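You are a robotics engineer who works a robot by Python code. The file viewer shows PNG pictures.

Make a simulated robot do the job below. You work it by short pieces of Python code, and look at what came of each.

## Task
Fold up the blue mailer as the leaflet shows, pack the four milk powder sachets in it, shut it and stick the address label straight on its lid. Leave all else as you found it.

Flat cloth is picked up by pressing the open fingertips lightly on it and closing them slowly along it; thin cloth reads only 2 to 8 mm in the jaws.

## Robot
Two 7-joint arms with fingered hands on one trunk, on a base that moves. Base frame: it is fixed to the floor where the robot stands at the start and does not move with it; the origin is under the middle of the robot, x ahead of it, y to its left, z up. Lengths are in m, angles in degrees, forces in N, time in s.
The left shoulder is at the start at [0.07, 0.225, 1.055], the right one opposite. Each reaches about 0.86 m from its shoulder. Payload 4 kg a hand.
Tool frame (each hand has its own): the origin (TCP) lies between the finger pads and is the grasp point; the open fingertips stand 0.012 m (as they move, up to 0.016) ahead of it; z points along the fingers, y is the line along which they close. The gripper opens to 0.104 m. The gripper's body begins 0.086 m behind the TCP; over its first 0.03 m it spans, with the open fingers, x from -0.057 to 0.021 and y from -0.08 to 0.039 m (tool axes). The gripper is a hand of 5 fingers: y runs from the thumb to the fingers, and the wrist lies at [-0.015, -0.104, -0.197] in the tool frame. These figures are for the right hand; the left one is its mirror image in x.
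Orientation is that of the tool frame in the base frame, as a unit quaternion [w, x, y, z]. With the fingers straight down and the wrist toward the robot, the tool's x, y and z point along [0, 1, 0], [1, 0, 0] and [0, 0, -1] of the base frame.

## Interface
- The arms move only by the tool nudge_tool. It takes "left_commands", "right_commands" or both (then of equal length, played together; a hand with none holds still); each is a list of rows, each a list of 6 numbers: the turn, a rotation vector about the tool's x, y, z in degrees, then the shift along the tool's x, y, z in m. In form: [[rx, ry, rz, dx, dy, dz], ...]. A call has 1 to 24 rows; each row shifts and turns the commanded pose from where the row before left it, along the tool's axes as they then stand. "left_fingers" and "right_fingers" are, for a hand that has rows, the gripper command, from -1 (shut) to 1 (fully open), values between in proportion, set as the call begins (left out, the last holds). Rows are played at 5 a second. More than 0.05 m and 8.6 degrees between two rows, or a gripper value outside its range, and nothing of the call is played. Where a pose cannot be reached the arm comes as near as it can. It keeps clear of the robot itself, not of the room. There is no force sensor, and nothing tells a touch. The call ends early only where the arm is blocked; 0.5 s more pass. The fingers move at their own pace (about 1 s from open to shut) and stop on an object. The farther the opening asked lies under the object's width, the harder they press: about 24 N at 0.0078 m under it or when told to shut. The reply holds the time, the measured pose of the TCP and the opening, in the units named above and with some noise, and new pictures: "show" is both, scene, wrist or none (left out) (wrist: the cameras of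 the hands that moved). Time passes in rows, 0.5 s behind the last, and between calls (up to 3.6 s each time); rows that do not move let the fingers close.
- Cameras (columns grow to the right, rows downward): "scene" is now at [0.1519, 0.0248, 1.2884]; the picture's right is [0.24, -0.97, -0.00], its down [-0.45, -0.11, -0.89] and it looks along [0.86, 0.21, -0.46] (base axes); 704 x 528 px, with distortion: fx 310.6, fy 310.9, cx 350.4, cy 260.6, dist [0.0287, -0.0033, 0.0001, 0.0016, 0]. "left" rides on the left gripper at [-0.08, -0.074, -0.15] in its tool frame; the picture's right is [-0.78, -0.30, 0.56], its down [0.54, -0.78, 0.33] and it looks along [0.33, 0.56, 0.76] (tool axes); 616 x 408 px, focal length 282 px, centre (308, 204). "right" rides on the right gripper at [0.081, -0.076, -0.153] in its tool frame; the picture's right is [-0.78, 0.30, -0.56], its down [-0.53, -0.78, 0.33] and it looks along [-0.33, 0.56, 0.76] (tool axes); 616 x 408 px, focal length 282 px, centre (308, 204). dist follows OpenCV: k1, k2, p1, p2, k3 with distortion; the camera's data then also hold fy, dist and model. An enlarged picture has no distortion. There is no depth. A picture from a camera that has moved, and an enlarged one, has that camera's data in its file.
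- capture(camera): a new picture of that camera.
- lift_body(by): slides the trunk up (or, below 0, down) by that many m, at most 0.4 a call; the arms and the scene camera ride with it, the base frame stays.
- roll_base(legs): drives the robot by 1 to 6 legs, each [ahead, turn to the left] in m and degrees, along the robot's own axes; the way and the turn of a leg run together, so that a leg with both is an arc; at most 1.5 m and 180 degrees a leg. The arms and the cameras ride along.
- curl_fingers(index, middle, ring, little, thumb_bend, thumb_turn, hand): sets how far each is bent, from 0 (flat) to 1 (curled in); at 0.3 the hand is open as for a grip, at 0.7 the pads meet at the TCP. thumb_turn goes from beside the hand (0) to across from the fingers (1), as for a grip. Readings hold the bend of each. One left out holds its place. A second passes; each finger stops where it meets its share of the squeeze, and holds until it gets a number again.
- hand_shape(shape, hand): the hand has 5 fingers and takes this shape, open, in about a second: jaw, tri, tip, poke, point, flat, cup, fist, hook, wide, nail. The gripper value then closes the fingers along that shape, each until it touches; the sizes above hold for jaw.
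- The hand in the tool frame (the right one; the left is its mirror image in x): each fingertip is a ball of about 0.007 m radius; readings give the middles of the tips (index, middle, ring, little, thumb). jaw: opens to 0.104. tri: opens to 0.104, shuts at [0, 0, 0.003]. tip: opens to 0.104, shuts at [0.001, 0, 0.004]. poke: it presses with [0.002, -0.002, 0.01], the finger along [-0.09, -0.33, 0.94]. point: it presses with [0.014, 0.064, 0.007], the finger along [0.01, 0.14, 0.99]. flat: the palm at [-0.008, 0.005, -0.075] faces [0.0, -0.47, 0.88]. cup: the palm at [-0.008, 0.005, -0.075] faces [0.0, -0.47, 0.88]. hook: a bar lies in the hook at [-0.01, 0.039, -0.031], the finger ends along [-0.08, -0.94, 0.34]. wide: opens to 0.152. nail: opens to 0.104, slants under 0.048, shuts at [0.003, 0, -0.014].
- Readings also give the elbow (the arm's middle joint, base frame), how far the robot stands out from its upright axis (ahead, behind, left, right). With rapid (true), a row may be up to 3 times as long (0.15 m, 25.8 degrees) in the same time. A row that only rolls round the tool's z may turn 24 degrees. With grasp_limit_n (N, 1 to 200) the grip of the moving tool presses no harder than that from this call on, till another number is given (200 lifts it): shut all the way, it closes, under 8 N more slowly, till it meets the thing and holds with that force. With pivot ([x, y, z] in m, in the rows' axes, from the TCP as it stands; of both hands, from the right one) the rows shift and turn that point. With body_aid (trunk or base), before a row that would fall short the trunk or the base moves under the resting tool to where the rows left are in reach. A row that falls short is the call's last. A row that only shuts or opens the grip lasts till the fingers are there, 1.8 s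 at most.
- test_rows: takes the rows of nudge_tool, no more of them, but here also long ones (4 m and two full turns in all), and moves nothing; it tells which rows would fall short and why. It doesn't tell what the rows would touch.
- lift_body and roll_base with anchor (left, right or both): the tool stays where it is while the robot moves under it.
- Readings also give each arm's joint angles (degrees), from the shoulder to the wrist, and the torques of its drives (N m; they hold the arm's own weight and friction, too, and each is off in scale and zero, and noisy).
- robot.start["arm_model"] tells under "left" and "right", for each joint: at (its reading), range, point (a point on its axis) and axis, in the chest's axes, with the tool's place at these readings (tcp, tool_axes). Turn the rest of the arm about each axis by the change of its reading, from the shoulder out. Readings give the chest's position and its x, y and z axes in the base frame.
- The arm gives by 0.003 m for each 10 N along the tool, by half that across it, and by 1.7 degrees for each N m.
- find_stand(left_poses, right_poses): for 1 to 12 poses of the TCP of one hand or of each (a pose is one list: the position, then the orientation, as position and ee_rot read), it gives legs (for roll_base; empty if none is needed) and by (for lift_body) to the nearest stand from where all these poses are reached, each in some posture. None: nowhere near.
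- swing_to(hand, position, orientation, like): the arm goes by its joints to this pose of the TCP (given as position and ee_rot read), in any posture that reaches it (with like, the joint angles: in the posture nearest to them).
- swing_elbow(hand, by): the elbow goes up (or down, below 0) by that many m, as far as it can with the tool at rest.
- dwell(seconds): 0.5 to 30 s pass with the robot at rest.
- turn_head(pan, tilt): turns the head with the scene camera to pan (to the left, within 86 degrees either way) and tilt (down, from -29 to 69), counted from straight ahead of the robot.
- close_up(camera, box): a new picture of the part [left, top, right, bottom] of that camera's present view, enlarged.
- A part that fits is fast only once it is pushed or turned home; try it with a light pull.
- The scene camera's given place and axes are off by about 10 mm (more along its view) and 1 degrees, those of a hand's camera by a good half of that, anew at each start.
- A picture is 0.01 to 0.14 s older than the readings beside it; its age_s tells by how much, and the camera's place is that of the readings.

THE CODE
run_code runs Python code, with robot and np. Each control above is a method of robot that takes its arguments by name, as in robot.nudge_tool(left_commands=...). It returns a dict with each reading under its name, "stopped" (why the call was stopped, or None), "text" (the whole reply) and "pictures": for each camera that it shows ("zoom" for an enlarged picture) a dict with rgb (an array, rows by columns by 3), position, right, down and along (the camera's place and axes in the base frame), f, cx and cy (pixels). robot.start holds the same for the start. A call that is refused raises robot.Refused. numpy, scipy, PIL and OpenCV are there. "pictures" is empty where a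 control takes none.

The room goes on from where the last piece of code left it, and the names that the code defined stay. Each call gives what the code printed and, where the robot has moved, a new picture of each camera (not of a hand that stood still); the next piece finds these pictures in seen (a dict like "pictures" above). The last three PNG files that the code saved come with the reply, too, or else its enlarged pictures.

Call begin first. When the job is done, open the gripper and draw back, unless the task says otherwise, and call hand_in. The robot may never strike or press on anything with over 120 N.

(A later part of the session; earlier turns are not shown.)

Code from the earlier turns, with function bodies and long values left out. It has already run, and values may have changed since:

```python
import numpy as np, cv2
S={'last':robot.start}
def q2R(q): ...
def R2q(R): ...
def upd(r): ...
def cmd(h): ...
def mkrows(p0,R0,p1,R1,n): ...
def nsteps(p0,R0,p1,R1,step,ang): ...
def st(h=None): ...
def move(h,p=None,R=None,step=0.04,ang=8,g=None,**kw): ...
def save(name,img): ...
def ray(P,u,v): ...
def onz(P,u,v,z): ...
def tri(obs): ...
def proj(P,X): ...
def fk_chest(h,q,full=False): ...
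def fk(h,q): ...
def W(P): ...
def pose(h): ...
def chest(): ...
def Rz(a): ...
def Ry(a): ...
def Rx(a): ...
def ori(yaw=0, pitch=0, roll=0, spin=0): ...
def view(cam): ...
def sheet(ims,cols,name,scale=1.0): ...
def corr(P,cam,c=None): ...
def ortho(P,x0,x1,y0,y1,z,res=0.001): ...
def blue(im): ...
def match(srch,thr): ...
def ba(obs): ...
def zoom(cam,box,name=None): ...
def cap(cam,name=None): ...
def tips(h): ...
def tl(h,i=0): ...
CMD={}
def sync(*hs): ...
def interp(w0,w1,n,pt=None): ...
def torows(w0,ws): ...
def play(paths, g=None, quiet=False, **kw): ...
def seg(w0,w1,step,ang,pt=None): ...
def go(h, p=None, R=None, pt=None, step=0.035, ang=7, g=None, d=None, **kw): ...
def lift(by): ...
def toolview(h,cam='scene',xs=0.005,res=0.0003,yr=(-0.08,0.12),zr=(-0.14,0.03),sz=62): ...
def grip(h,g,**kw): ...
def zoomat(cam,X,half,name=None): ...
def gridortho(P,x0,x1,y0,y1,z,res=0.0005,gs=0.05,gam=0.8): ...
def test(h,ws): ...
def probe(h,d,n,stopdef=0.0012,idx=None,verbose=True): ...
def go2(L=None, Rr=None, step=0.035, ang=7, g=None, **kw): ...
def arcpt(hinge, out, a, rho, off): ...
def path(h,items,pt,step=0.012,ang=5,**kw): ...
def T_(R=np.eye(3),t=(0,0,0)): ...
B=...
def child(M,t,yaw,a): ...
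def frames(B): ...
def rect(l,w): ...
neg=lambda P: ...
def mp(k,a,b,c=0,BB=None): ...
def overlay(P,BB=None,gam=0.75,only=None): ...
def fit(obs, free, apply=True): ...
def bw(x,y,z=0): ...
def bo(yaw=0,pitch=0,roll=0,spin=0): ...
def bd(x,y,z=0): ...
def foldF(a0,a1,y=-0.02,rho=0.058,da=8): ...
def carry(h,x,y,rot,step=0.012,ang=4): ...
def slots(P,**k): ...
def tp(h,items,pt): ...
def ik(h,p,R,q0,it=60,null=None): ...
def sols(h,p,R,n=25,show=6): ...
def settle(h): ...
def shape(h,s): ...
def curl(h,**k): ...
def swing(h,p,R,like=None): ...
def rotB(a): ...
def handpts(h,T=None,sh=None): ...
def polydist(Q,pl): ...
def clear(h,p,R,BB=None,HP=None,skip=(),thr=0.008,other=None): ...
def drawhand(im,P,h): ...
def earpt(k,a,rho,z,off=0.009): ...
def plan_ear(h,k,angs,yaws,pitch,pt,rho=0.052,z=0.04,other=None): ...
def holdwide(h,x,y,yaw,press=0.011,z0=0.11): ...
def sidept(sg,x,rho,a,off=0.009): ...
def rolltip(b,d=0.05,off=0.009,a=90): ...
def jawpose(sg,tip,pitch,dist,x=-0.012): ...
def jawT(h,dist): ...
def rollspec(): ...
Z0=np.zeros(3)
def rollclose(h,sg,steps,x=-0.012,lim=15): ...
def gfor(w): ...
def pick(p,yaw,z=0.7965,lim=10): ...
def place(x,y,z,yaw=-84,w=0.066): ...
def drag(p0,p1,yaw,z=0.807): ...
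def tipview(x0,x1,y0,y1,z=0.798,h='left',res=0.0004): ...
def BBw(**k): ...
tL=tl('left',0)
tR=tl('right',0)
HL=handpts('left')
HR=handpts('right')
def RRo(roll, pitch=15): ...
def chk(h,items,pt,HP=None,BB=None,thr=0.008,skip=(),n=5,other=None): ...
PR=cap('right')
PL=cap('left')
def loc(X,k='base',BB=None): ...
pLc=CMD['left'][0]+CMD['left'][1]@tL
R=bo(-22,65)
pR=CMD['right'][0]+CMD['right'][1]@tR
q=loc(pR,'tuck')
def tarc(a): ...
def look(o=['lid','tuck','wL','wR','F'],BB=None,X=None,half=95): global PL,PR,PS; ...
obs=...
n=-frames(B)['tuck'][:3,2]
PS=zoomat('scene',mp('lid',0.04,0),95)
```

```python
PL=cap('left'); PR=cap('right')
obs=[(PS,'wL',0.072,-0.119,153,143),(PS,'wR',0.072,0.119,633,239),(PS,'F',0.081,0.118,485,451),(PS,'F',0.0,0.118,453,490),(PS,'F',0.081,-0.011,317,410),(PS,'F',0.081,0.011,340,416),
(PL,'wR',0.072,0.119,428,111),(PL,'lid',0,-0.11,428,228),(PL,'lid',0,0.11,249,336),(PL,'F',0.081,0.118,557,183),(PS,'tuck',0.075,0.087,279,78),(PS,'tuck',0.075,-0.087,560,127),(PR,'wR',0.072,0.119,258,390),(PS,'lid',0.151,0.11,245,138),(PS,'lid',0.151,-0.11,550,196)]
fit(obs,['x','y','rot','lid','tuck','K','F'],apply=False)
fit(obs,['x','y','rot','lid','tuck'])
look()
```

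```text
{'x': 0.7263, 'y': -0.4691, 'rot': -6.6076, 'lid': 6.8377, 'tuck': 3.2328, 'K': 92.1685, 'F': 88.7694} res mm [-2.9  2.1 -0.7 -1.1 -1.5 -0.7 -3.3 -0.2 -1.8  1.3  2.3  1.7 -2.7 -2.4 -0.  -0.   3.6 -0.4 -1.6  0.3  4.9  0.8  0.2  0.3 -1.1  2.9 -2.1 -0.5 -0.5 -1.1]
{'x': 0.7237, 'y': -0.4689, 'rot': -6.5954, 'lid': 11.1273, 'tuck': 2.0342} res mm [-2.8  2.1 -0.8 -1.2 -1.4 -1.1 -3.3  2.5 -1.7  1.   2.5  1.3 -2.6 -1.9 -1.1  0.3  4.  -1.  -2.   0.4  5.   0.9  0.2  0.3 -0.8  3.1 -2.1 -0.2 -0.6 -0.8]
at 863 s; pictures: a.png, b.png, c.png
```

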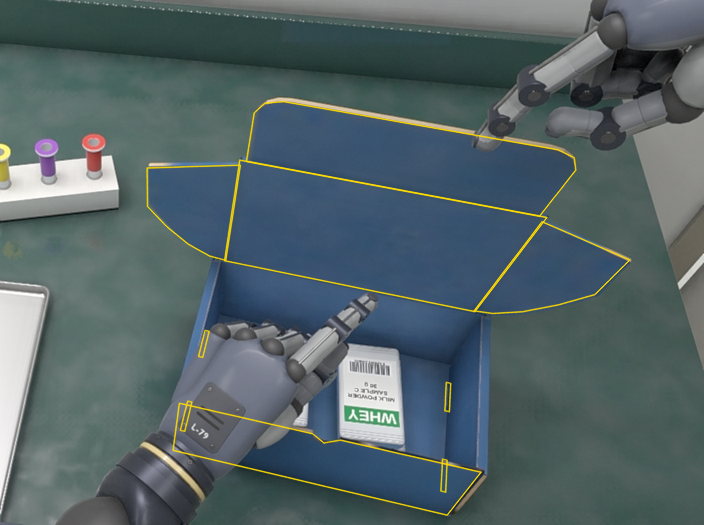

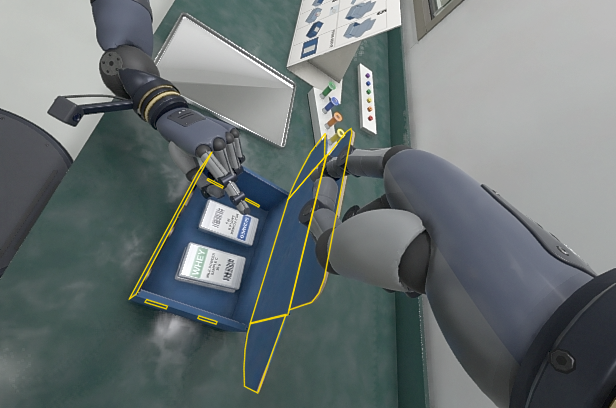

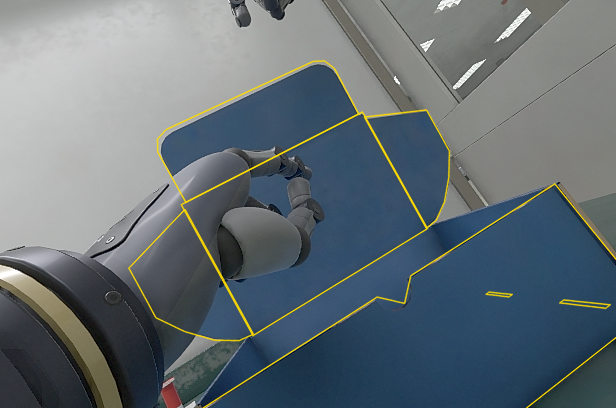

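```python
it=[(bw(-0.12,0.09,0.20),bo(-35,45)),(bw(-0.07,0.16,0.19),bo(-75,10))]
ok=chk('left',it,tL,thr=0.004)
itr=[(np.array([0.66,-0.60,1.16]),ori(60,5))]
ok2=chk('right',itr,tR)
if ok and ok2:
    path('left',it,tL,step=0.03,ang=7); path('right',itr,tR,step=0.03,ang=7)
    shape('left','jaw'); shape('right','jaw'); grip('left',gfor(0.04),grasp_limit_n=200); grip('right',gfor(0.04),grasp_limit_n=200); settle('left')
    HL=handpts('left'); HR=handpts('right')
    it=[(bw(-0.022,0.117,0.12),bo(-90)),(bw(-0.022,0.117,0.056),bo(-90))]
    chk('left',it,Z0)
st()
```

```text
left every row is in reach []
right every row is in reach []
left every row is in reach []
left p [ 0.6768 -0.2377  0.9599] x [0.99 0.14 0.  ] y [ 0.14 -0.97  0.18] z [ 0.03 -0.18 -0.98] w 0.0404 q [102.1, 41.6, -137.0, 96.8, -12.7, 24.7, 87.1]
right p [ 0.6398 -0.662   1.1531] x [-0.86  0.5  -0.  ] y [0.5  0.86 0.09] z [ 0.05  0.07 -1.  ] w 0.0393 q [39.5, 69.0, -19.3, 110.9, 101.9, -78.8, -27.6]
at 876 s; pictures: scene, right, left
```

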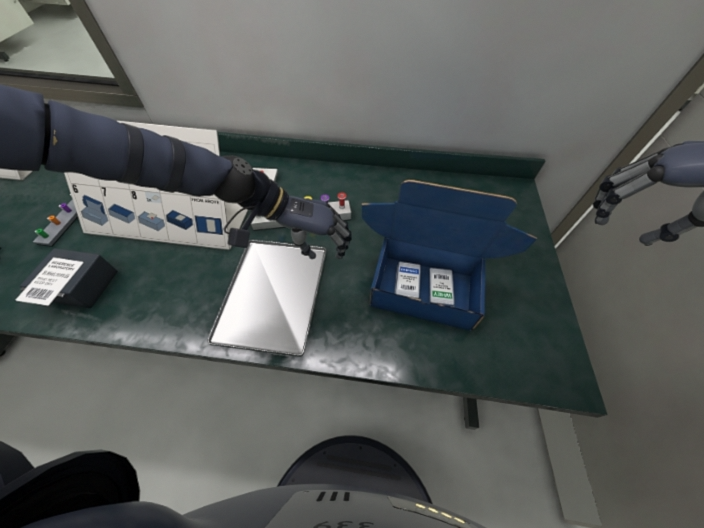

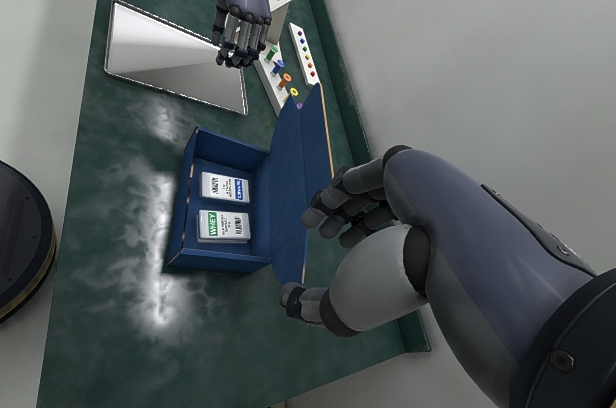

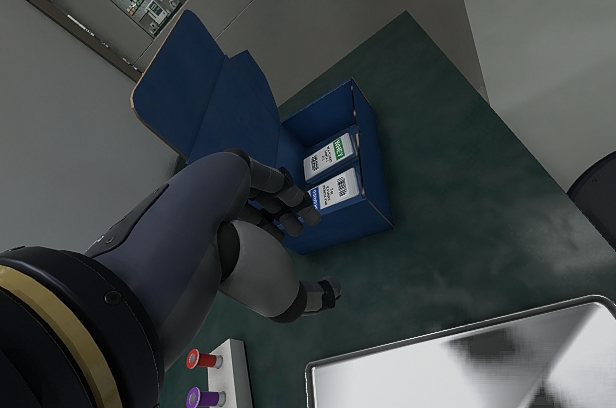

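```python
print(S['last']['left_elbow'])
path('left',it[:1],Z0,step=0.03); go('left',it[1][0],step=0.015); grip('left',-1,grasp_limit_n=24); print(S['last']['left_width'])
p,R=CMD['left']; print(test('left',[(p+np.array([0.67-B['x'],-0.41-B['y'],0]),Rz(6)@R)]).split('\n')[0])
carry('left',0.67,-0.41,0.0)
look(X=bw(0,0,0.12),half=115)
```

```text
[0.4721, 0.1735, 1.3315]
0.0066
every row is in reach
at 883 s; pictures: scene, left, a.png, b.png, c.png
```

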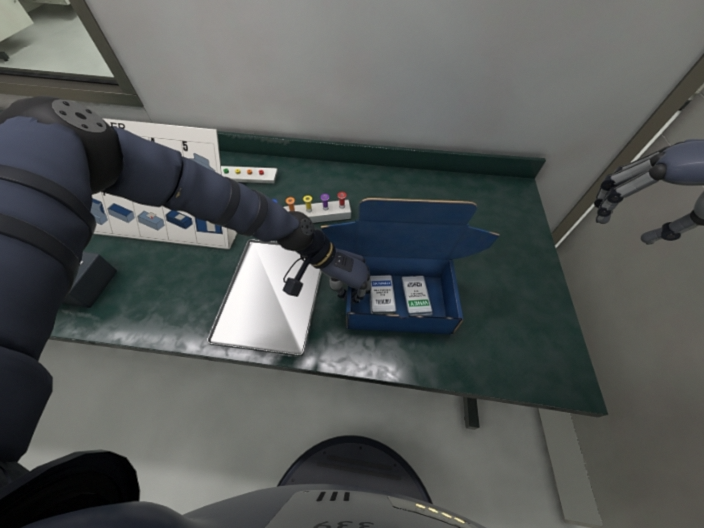

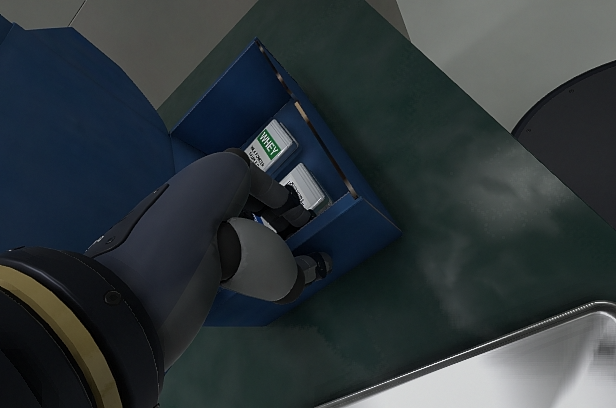

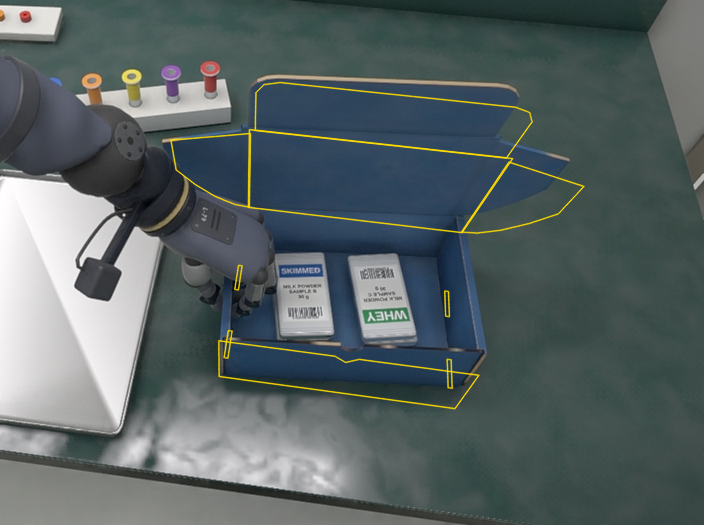

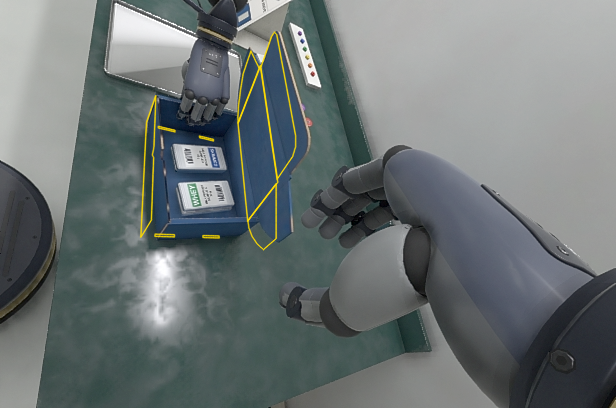

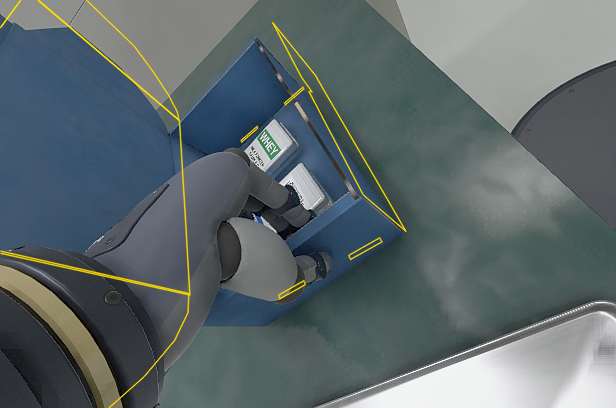

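```python
obs=[(PS,'wL',0.072,-0.119,164,141),(PS,'wR',0.072,0.119,569,160),(PS,'F',0.081,0.118,481,351),(PS,'F',0.081,-0.011,341,344),(PS,'F',0.081,0.011,363,346),(PS,'F',0.081,-0.118,225,341),
(PS,'tuck',0.075,0.087,270,76),(PS,'tuck',0.075,-0.087,500,85),(PL,'F',0.081,0.118,260,42),(PL,'F',0.081,-0.118,357,194),(PL,'F',0.0,-0.118,398,230),(PR,'wR',0.072,0.119,293,232)]
fit(obs,['x','y','rot','lid','tuck'])
go('left',d=[0,0,-0.004],step=0.002,quiet=True); print(pose('left')[0]-CMD['left'][0])
look(X=bw(0,0,0.12),half=115)
```

```text
{'x': 0.6829, 'y': -0.4065, 'rot': 5.056, 'lid': 10.8173, 'tuck': 2.2684} res mm [-2.6 -0.1 -1.  -1.2 -1.   0.1 -2.1  0.  -0.2 -0.7 -2.1 -2.7  1.3 -0.4  2.4  0.1 -5.6 -5.8 -0.4 -1.   1.8 -1.1 -1.2  0.6]
[-0.     -0.0004  0.0038]
at 883 s; pictures: scene, a.png, b.png, c.png
```

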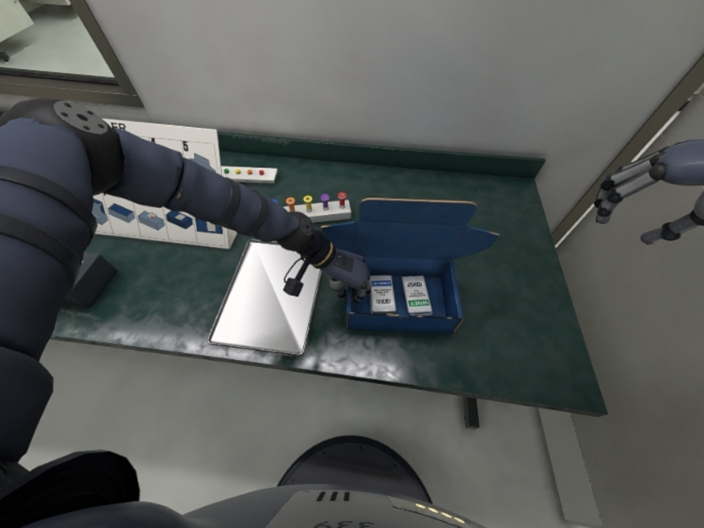

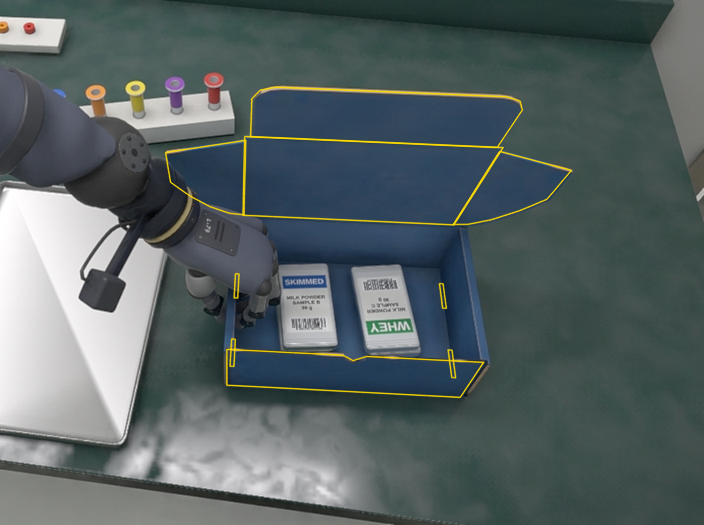

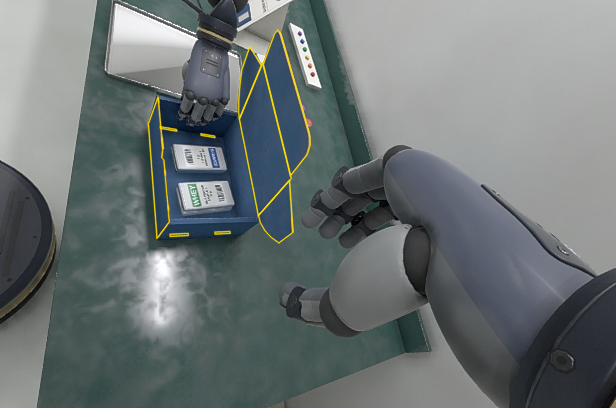

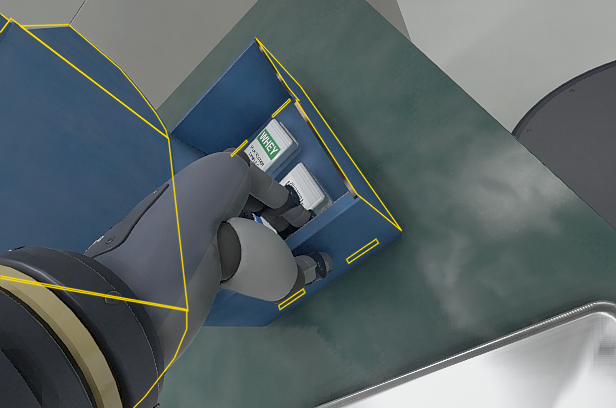

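```python
HL=handpts('left'); HR=handpts('right')
HRs=handpts('right',jawT('right',0.017))
yT=-0.02; rho=0.053
def tk(a,lid,pitch): return (mp('tuck',rho,yT,0,BBw(tuck=a,lid=lid)),bo(0,pitch))
R0=bo(0,12)
app=[(mp('tuck',0.115,yT-0.04,0),bo(15,12)),(mp('tuck',0.10,yT,0),R0),(mp('tuck',rho,yT,0),R0)]
chk('right',app,Z0,other=(CMD['left'],HL))
fold=[(8,11,28),(16,11,42),(25,10,54),(35,9,63),(45,8,70),(55,7,75),(65,6,79),(75,5,82),(85,4,84),(95,4,85)]
print(tp('right',app+[tk(*f) for f in fold],Z0)[:400])
for f in fold:
    p,R=tk(*f); print(f,clear('right',p,R,BB=BBw(tuck=f[0],lid=f[1]),HP=HRs,skip=[('tuck',k) for k in('i3','m3','r3','l3','t3')],other=(CMD['left'],HL),thr=0.004),clear('left',*CMD['left'],BB=BBw(tuck=f[0],lid=f[1]),HP=HL,skip=['sL','iL','rL','eFL','eKL']))
```

```text
right every row is in reach []
every row is in reach
right fingertips at the last pose, as now bent (base frame): [[0.781, -0.263, 1.032], [0.786, -0.279, 1.033], [0.787, -0.295, 1.034], [0.78, -0.314, 1.037], [0.777, -0.27, 0.978]]
(8, 11, 28) [] []
(16, 11, 42) ['tuck-i2 3'] []
(25, 10, 54) ['tuck-i2 2'] []
(35, 9, 63) ['tuck-i2 2'] []
(45, 8, 70) ['tuck-i2 3'] []
(55, 7, 75) ['tuck-i2 4'] []
(65, 6, 79) [] []
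(75, 5, 82) [] []
(85, 4, 84) [] []
(95, 4, 85) [] []
at 883 s; pictures: scene
```

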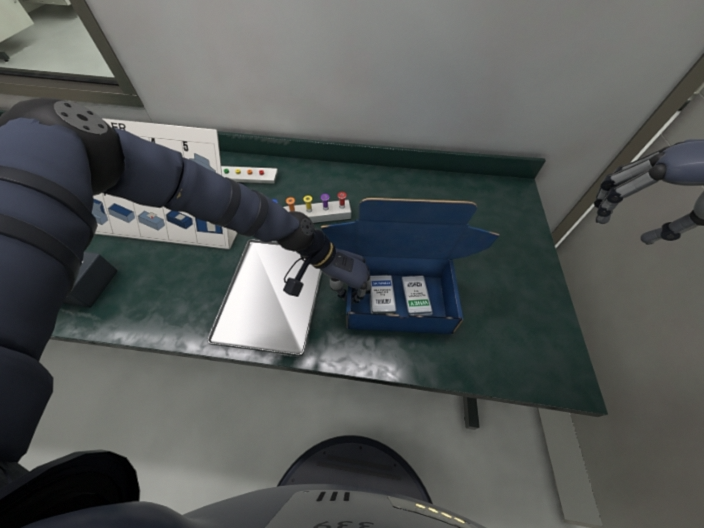

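```python
path('right',app[:2],Z0,step=0.03,ang=7); go('right',app[2][0],step=0.012); st()
look(X=bw(0,0,0.16),half=130)
```

```text
left p [ 0.6467 -0.2929  0.8371] x [1. 0. 0.] y [ 0. -1.  0.] z [ 0. -0. -1.] w 0.0033 q [87.8, 25.2, -136.6, 87.2, -26.9, 18.0, 96.0]
right p [ 0.7269 -0.4237  1.0627] x [-0.09  1.   -0.01] y [0.97 0.08 0.21] z [ 0.21  0.01 -0.98] w 0.0388 q [49.7, 24.9, -54.8, 116.5, 16.5, -92.8, 55.5]
at 887 s; pictures: scene, right, a.png, b.png, c.png
```

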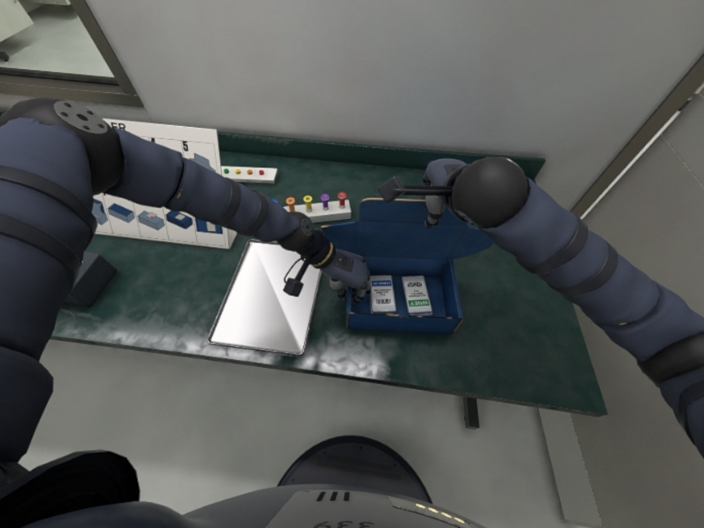

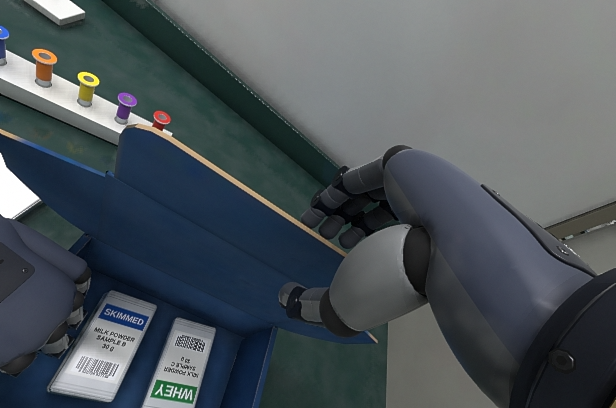

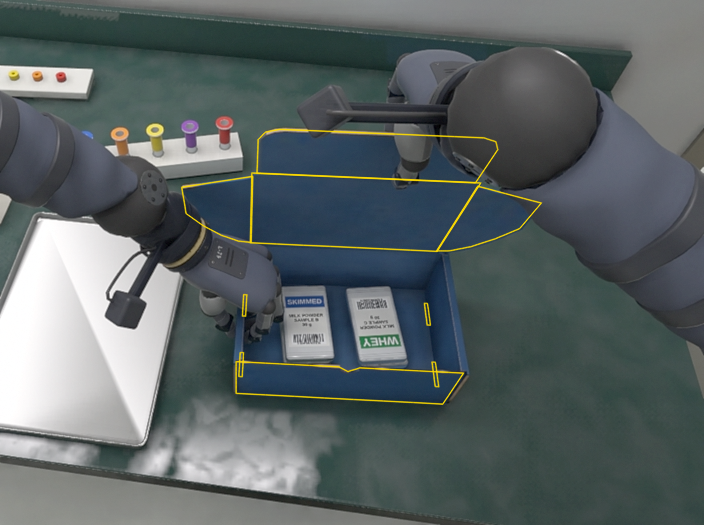

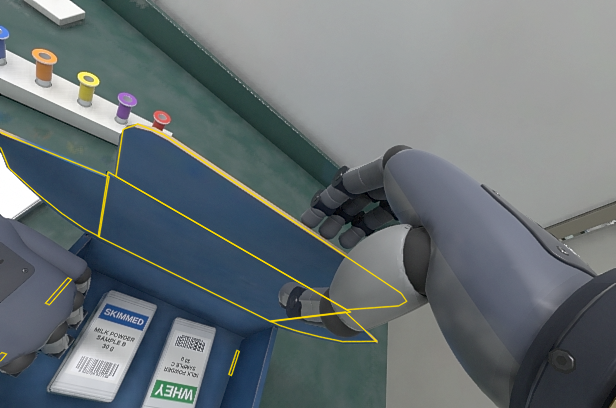

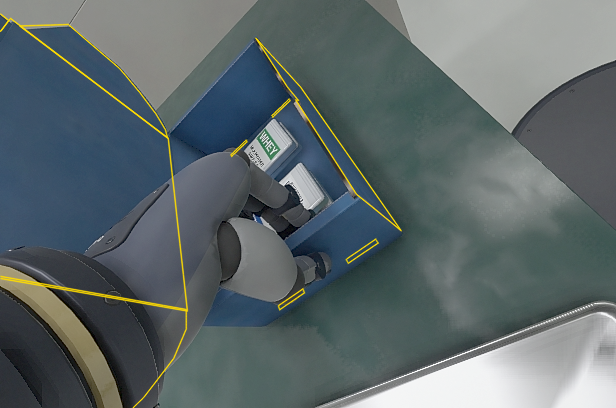

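```python
grip('right',-1,grasp_limit_n=24); print(S['last']['right_width'],S['last']['right_fingertips'])
for f in fold[:5]:
    path('right',[tk(*f)],Z0,step=0.006,ang=5,quiet=True); print(f,(pose('right')[0]-CMD['right'][0]).round(4),S['last']['right_width'])
look(BB=BBw(tuck=45,lid=8),X=bw(0,0,0.16),half=130)
```

```text
0.0001 [[0.0066, 0.0036, 0.0037], [-0.0095, 0.0045, 0.0032], [-0.0283, 0.0037, 0.0012], [-0.0434, 0.0036, -0.0127], [0.0, -0.0075, 0.0036]]
(8, 11, 28) [-0.0012 -0.0017 -0.001 ] 0.0001
(16, 11, 42) [-0.0016 -0.0017  0.0006] 0.0001
(25, 10, 54) [-0.0019 -0.0012 -0.0012] 0.0001
(35, 9, 63) [-0.0008 -0.0001 -0.0018] 0.0001
(45, 8, 70) [-0.0016 -0.0003 -0.0003] 0.0001
at 895 s; pictures: scene, right, a.png, b.png, c.png
```

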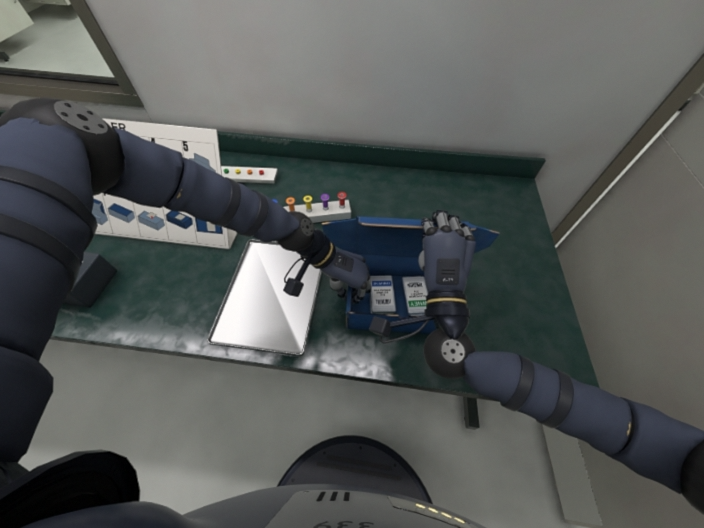

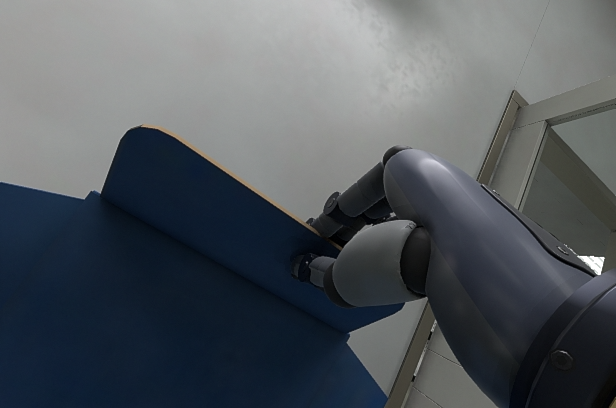

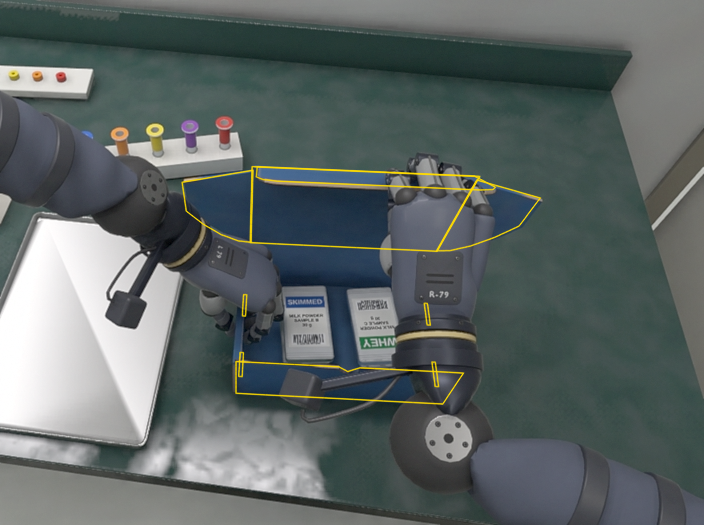

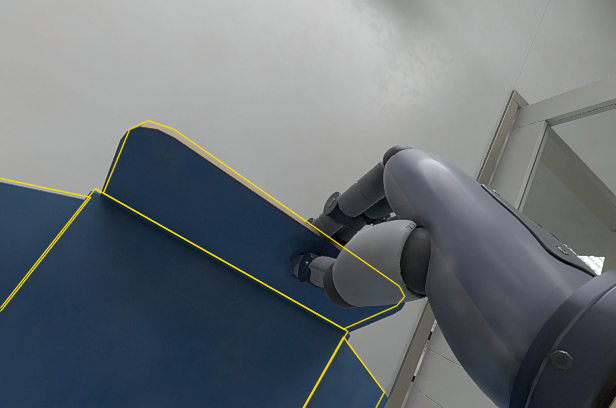

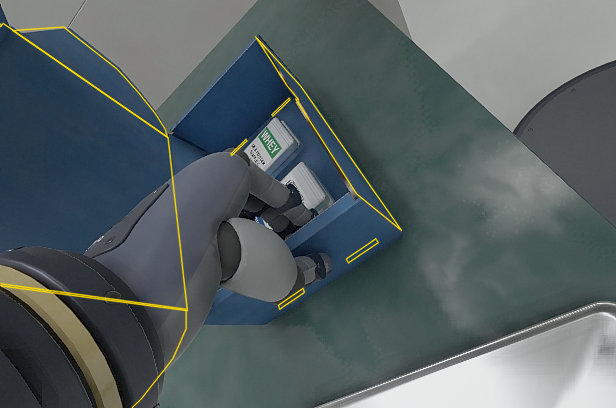

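```python
path('right',[tk(*f) for f in fold[5:]],Z0,step=0.006,ang=5,quiet=True); print((pose('right')[0]-CMD['right'][0]).round(4))
PR=cap('right'); save('d.png',overlay(PR,BBw(tuck=95,lid=4),only=['lid','tuck','wL','wR'],gam=0.6))
back=[(80,0,75),(70,-8,62),(66,-16,52),(64,-6,58),(63,2,64)]
print(tp('right',[tk(*f) for f in back],Z0).split('\n')[0])
path('right',[tk(*f) for f in back],Z0,step=0.008,ang=5,quiet=True)
grip('right',gfor(0.04)); R=CMD['right'][1]; go('right',d=-0.06*R[:,2],step=0.015)
B.update(tuck=63,lid=2)
PS=zoomat('scene',bw(0,0,0.16),130); PR=cap('right'); save('a.png',overlay(PS,only=['lid','tuck','wL','wR','F'],gam=0.7)); save('b.png',overlay(PR,only=['lid','tuck','wL','wR','F'],gam=0.6))
```

```text
[-0.0013 -0.0005  0.0023]
every row is in reach
at 904 s; pictures: scene, right, d.png, a.png, b.png
```

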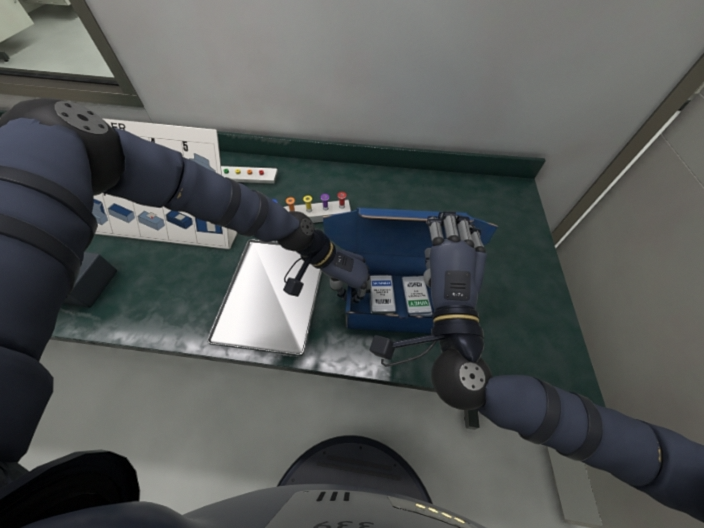

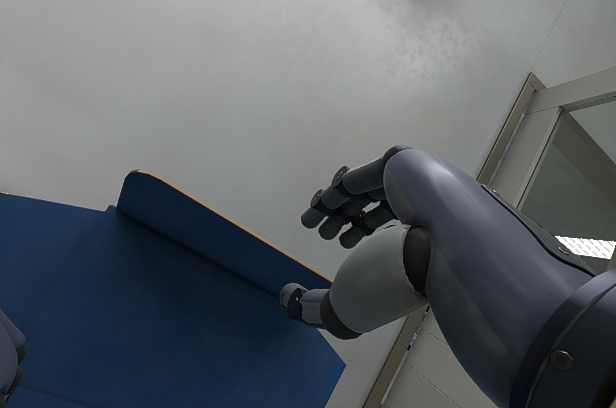

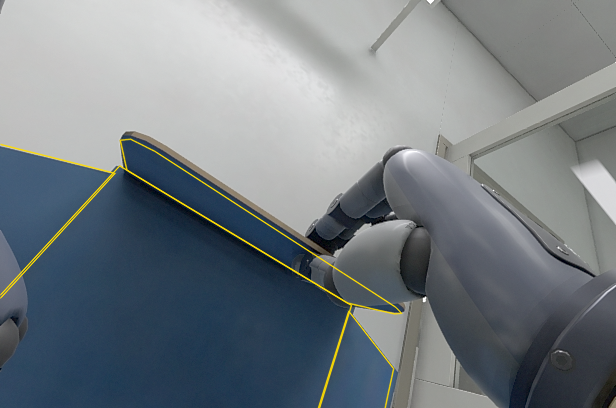

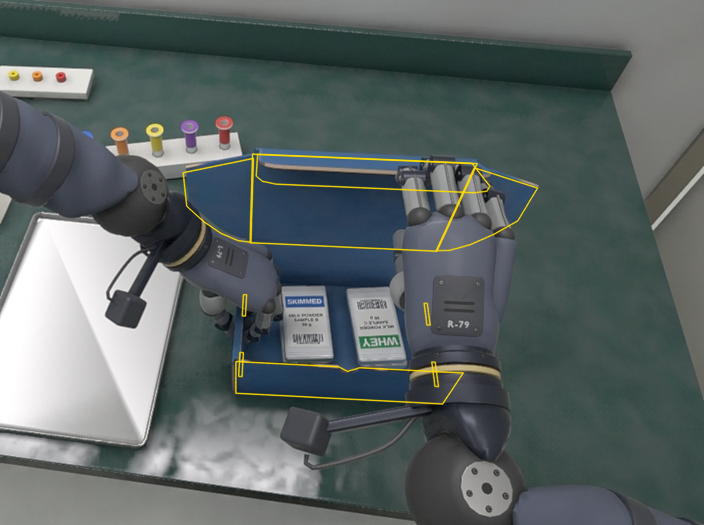

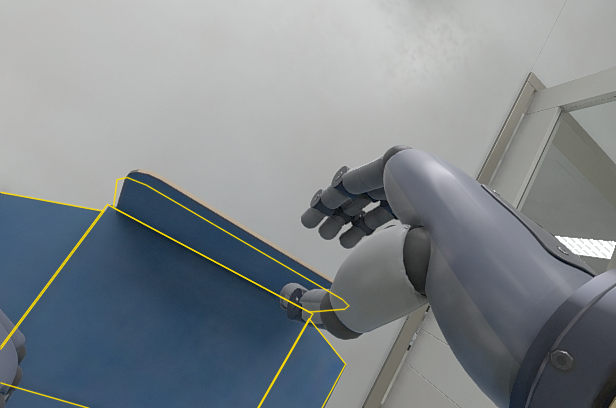

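```python
obs=[(PS,'wL',0.072,-0.119,185,166),(PS,'wR',0.072,0.119,537,184),(PS,'tuck',0.075,0.087,272,168),(PR,'tuck',0.075,0.087,142,172),(PR,'wR',0.072,0.119,346,365),(PR,'lid',0.151,0.11,110,205)]
fit(obs,['lid','tuck'])
HLs=handpts('left',jawT('left',0.014)); HRs=handpts('right',jawT('right',0.014)); HLo=handpts('left',jawT('left',0.054)); HRo=handpts('right',jawT('right',0.054))
def wingpose(h,th,lid,dirn,tilt=0,a=0.052,b=0.092,c=0):
    # dirn: hand heading, 0 = pointing inward, 90 = along the lid's inward normal reversed (+x when upright); tilt: fingers down
    sg=1 if h=='left' else -1; BB=BBw(wL=th,wR=th,lid=lid); k='wL' if sg>0 else 'wR'
    p=mp(k,a,-sg*b,c,BB); d=np.radians(dirn)
    z=np.array([np.sin(d),-sg*np.cos(d),0]); y=np.array([np.cos(d),sg*np.sin(d),0]); Rm=np.stack([np.cross(y,z),y,z],1)
    return p,Rz(B['rot'])@Ry(tilt)@Rm
wf=[(0,1,12,0),(8,1,27,0),(16,1,38,0),(25,1,46,0),(35,1,52,0),(45,1,57,0),(60,1,62,0),(75,1,66,0),(90,1,70,0),(100,1,72,0),(98,12,70,0),(96,24,68,5),(95,36,66,10),(93,46,64,15)]
sk=[(w,k) for w in('wL','wR') for k in('i3','m3','r3','l3','t3')]
for f in wf:
    BB=BBw(wL=f[0],wR=f[0],lid=f[1]); l=wingpose('left',*f); r=wingpose('right',*f)
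    print(f,clear('left',*l,BB=BB,HP=HLs,skip=sk,other=(r,HRs),thr=0.008))
print(wingpose('left',*wf[0])[1].round(2))
```

```text
{'lid': 0.1518, 'tuck': 59.3092} res mm [-2.   3.7 -0.7  0.9  3.8  3.3  8.8  4.  -3.3 -4.2 -1.5 -1.3]
(0, 1, 12, 0) ['wL-i2 2']
(8, 1, 27, 0) ['wL-i2 0']
(16, 1, 38, 0) ['wL-i2 -1']
(25, 1, 46, 0) ['wL-i2 -0']
(35, 1, 52, 0) ['wL-i2 1']
(45, 1, 57, 0) ['wL-i2 2']
(60, 1, 62, 0) ['wL-i2 4']
(75, 1, 66, 0) ['wL-t2 6']
(90, 1, 70, 0) ['wL-t2 2']
(100, 1, 72, 0) ['wL-t2 -1', 'hands wrist-wrist 24']
(98, 12, 70, 0) ['wL-t2 -1']
(96, 24, 68, 5) ['wL-t2 -2']
(95, 36, 66, 10) ['eFL-l3 5', 'sL-l3 -2', 'rL-l3 -3', 'iL-l3 -3', 'wL-t2 -3']
(93, 46, 64, 15) ['eFL-l3 -2', 'sL-r3 -7', 'rL-r3 -7', 'iL-r3 -6', 'wL-t2 -3']
[[ 0.    0.96  0.29]
 [ 0.    0.29 -0.96]
 [-1.    0.    0.  ]]
at 904 s; pictures: none, as the robot has not moved
```

```python
B.update(lid=0.5,tuck=57)
go('left',d=[0,0,0.003],step=0.003,quiet=True); grip('left',gfor(0.04)); settle('left')
HL=handpts('left'); HR=handpts('right')
it=[(bw(-0.03,0.117,0.125),CMD['left'][1]),(bw(-0.06,0.22,0.19),bo(-75,30))]
itr=[(bw(-0.09,-0.10,0.25),bo(15,65)),(bw(-0.05,-0.24,0.22),bo(45,60))]
if chk('left',it,Z0,thr=0.002) and chk('right',itr,Z0):
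    path('left',it[:1],Z0,step=0.015); path('left',it[1:],Z0,step=0.03,ang=7); path('right',itr,Z0,step=0.03,ang=7)
    shape('left','tri'); shape('right','tri'); grip('left',gfor(0.036)); grip('right',gfor(0.036)); settle('left')
    print(S['last']['left_fingertips'],S['last']['right_fingertips'])
st(); look(X=bw(0,0,0.12),half=115)
```

```text
left every row is in reach []
right every row is in reach []
[[-0.0086, 0.025, 0.004], [0.009, 0.0258, 0.0043], [0.0245, -0.0067, -0.0552], [0.0364, -0.0081, -0.0619], [0.0, -0.0264, 0.0029]] [[0.0076, 0.025, 0.0049], [-0.0082, 0.0248, 0.0043], [-0.0258, -0.007, -0.0549], [-0.0375, -0.0078, -0.0623], [0.0, -0.0265, 0.0034]]
left p [ 0.6042 -0.1918  0.9718] x [0.94 0.34 0.  ] y [ 0.29 -0.81  0.5 ] z [ 0.17 -0.47 -0.86] w 0.036 q [71.4, 72.8, -106.9, 112.5, -9.8, 22.7, 68.3]
right p [ 0.6533 -0.6508  1.001 ] x [-0.76  0.64 -0.  ] y [0.32 0.38 0.87] z [ 0.56  0.66 -0.5 ] w 0.034 q [-10.4, 34.4, 12.7, 94.9, -46.7, 57.8, 86.6]
at 924 s; pictures: scene, right, left, a.png, b.png, c.png
```

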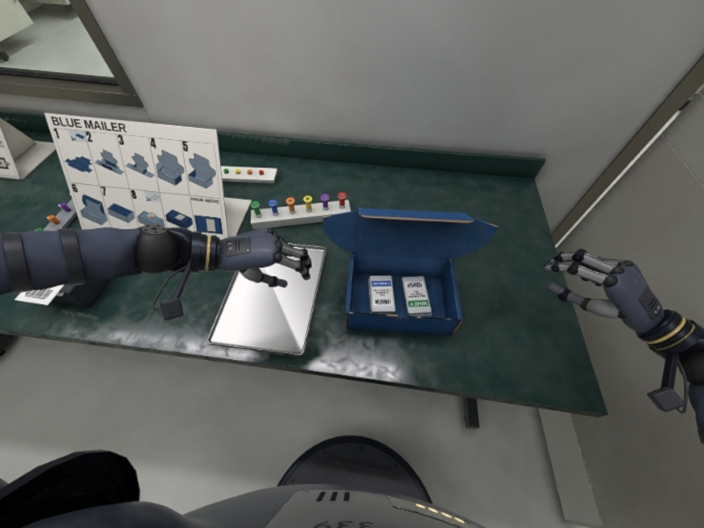

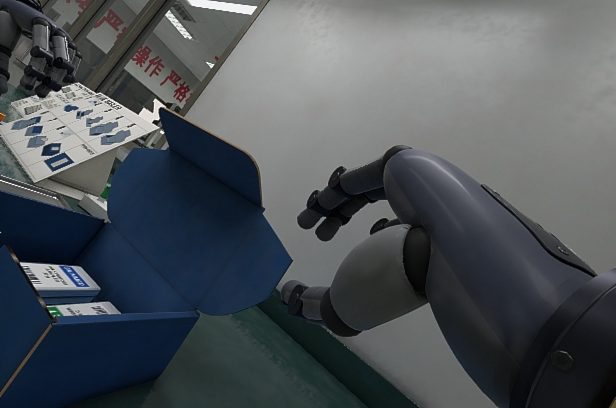

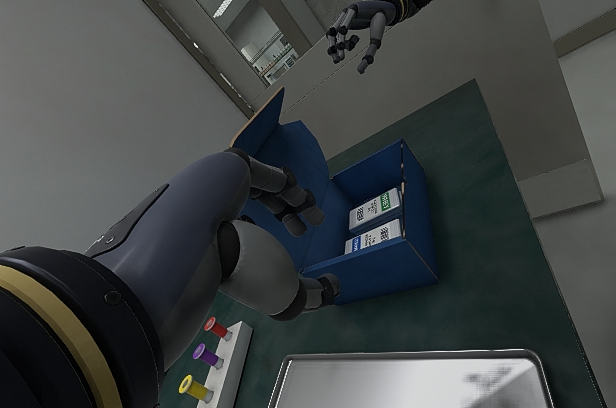

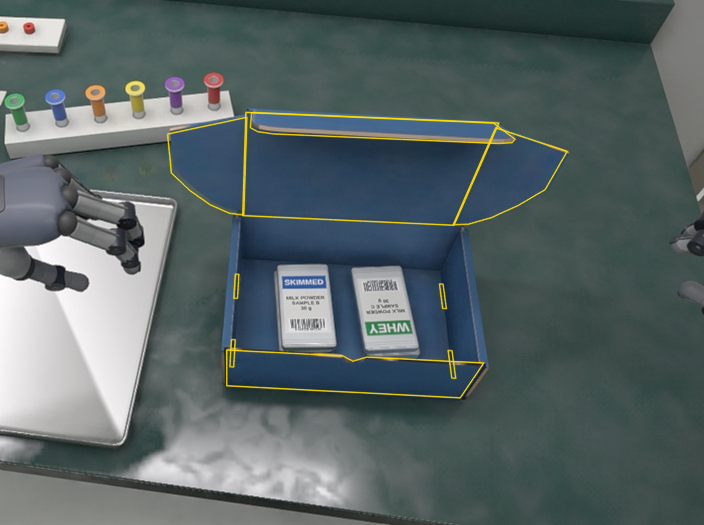

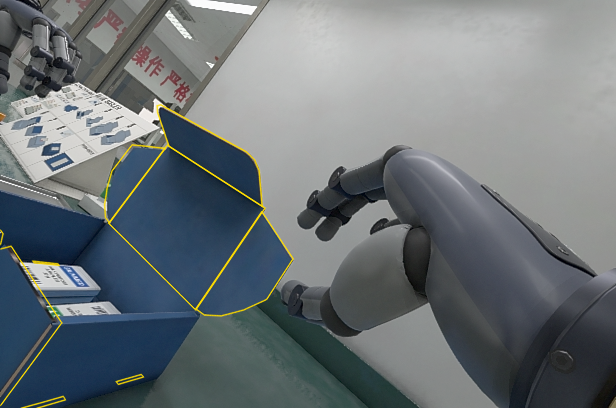

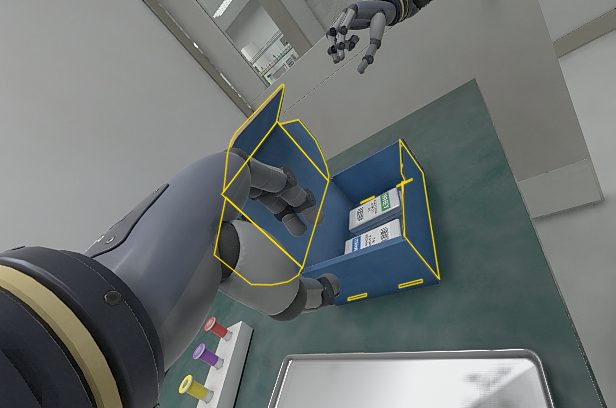

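```python
def triT(h,dist):
    T=np.array(S['last'][h+'_fingertips']); T[[0,1],1]=dist/2; T[4,1]=-dist/2; return T
HLs=handpts('left',triT('left',0.014)); HRs=handpts('right',triT('right',0.014)); HLo=handpts('left'); HRo=handpts('right')
WA=dict(a=0.054,b=0.098,c=-0.001)
wf=[(0,0,10,10),(8,0,25,10),(16,0,36,10),(25,0,45,10),(35,0,52,10),(45,0,57,10),(60,0,63,10),(75,0,68,10),(90,1,72,10),(100,2,74,10),(100,12,74,10),(98,24,72,10),(96,36,70,12),(93,46,68,14)]
sk=[(w,k) for w in('wL','wR') for k in('i3','m3','t3')]
for f in wf:
    BB=BBw(wL=f[0],wR=f[0],lid=f[1]); l=wingpose('left',*f,**WA); r=wingpose('right',*f,**WA)
    print(f,clear('left',*l,BB=BB,HP=HLs,skip=sk,other=(r,HRs),thr=0.008))
APP={}
for h in('left','right'):
    p,R=wingpose(h,*wf[0],**WA); sg=1 if h=='left' else -1
    APP[h]=[(p+bd(0,sg*0.05,0),R),(p,R)]
    chk(h,APP[h],Z0,thr=0.004)
    print(tp(h,APP[h]+[wingpose(h,*f,**WA) for f in wf[1:]],Z0)[:300])
```

```text
(0, 0, 10, 10) ['wL-i2 2']
(8, 0, 25, 10) ['wL-i2 0']
(16, 0, 36, 10) ['wL-i2 -0']
(25, 0, 45, 10) ['wL-i2 -0']
(35, 0, 52, 10) ['wL-i2 0']
(45, 0, 57, 10) ['wL-i2 2']
(60, 0, 63, 10) ['wL-i2 3']
(75, 0, 68, 10) ['wL-i2 5']
(90, 1, 72, 10) ['wL-t2 2']
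(100, 2, 74, 10) ['wL-t2 -0', 'hands wrist-wrist 10']
(100, 12, 74, 10) ['wL-t2 -1', 'hands wrist-wrist 10']
(98, 24, 72, 10) ['wL-t2 -1', 'hands wrist-wrist 29']
(96, 36, 70, 12) ['wL-t2 -1']
(93, 46, 68, 14) ['F-l2 -1', 'eFL-l2 1', 'sL-l2 -3', 'rL-l2 -1', 'iL-l2 2', 'wL-t2 -1']
left every row is in reach []
every row is in reach
left fingertips at the last pose, as now bent (base frame): [[0.701, -0.136, 0.901], [0.696, -0.137, 0.883], [0.633, -0.164, 0.884], [0.624, -0.165, 0.875], [0.694, -0.187, 0.897]]
right every row is in reach []
every row is in reach
right fingertips at the last pose, as now bent (base frame): [[0.777, -0.384, 0.898], [0.773, -0.386, 0.882], [0.705, -0.398, 0.882], [0.696, -0.403, 0.872], [0.742, -0.346, 0.895]]
at 924 s; pictures: scene
```

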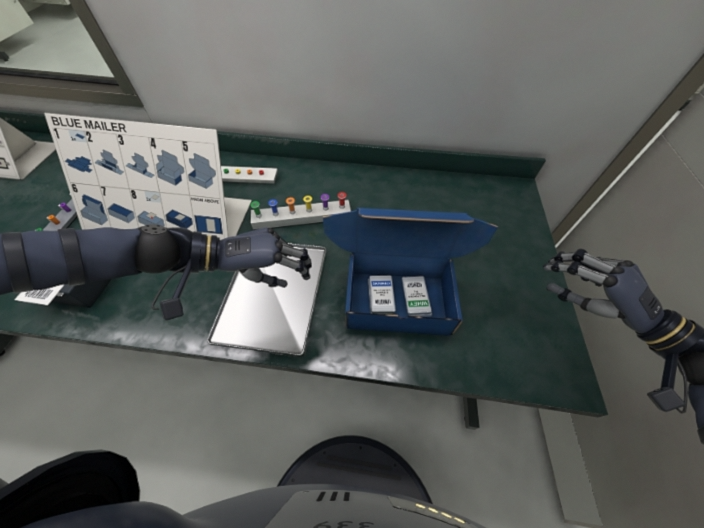

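```python
WA=dict(a=0.056,b=0.098,c=-0.001)
def both(items,step=0.006,ang=4,**kw):
    # items: list of ((pL,RL),(pR,RR))
    wl=[];wr=[];a0=CMD['left'];b0=CMD['right']
    for a1,b1 in items:
        n=max(seg(a0,a1,step,ang,Z0),seg(b0,b1,step,ang,Z0)); wl+=interp(a0,a1,n,Z0); wr+=interp(b0,b1,n,Z0); a0,b0=a1,b1
    return play({'left':wl,'right':wr},**kw)
for h in('left','right'):
    p,R=wingpose(h,*wf[0],**WA); sg=1 if h=='left' else -1
    APP[h]=[(p+bd(0,sg*0.05,0),R),(p,R)]
both([(APP['left'][0],APP['right'][0])],step=0.03,ang=7)
both([(APP['left'][1],APP['right'][1])],step=0.012)
st(); look(X=bw(0,0,0.14),half=130)
```

```text
left p [ 0.7501 -0.2345  0.9614] x [-0.17 -0.01 -0.99] y [ 0.95  0.26 -0.17] z [ 0.25 -0.97 -0.03] w 0.036 q [38.3, 51.1, -76.4, 90.4, 71.6, 19.6, 83.0]
right p [ 0.7769 -0.5663  0.959 ] x [0.17 0.02 0.98] y [ 0.98 -0.09 -0.17] z [ 0.08  1.   -0.04] w 0.0343 q [26.2, 43.2, -41.6, 70.1, -26.7, 35.6, 167.7]
at 929 s; pictures: scene, right, left, a.png, b.png, c.png
```

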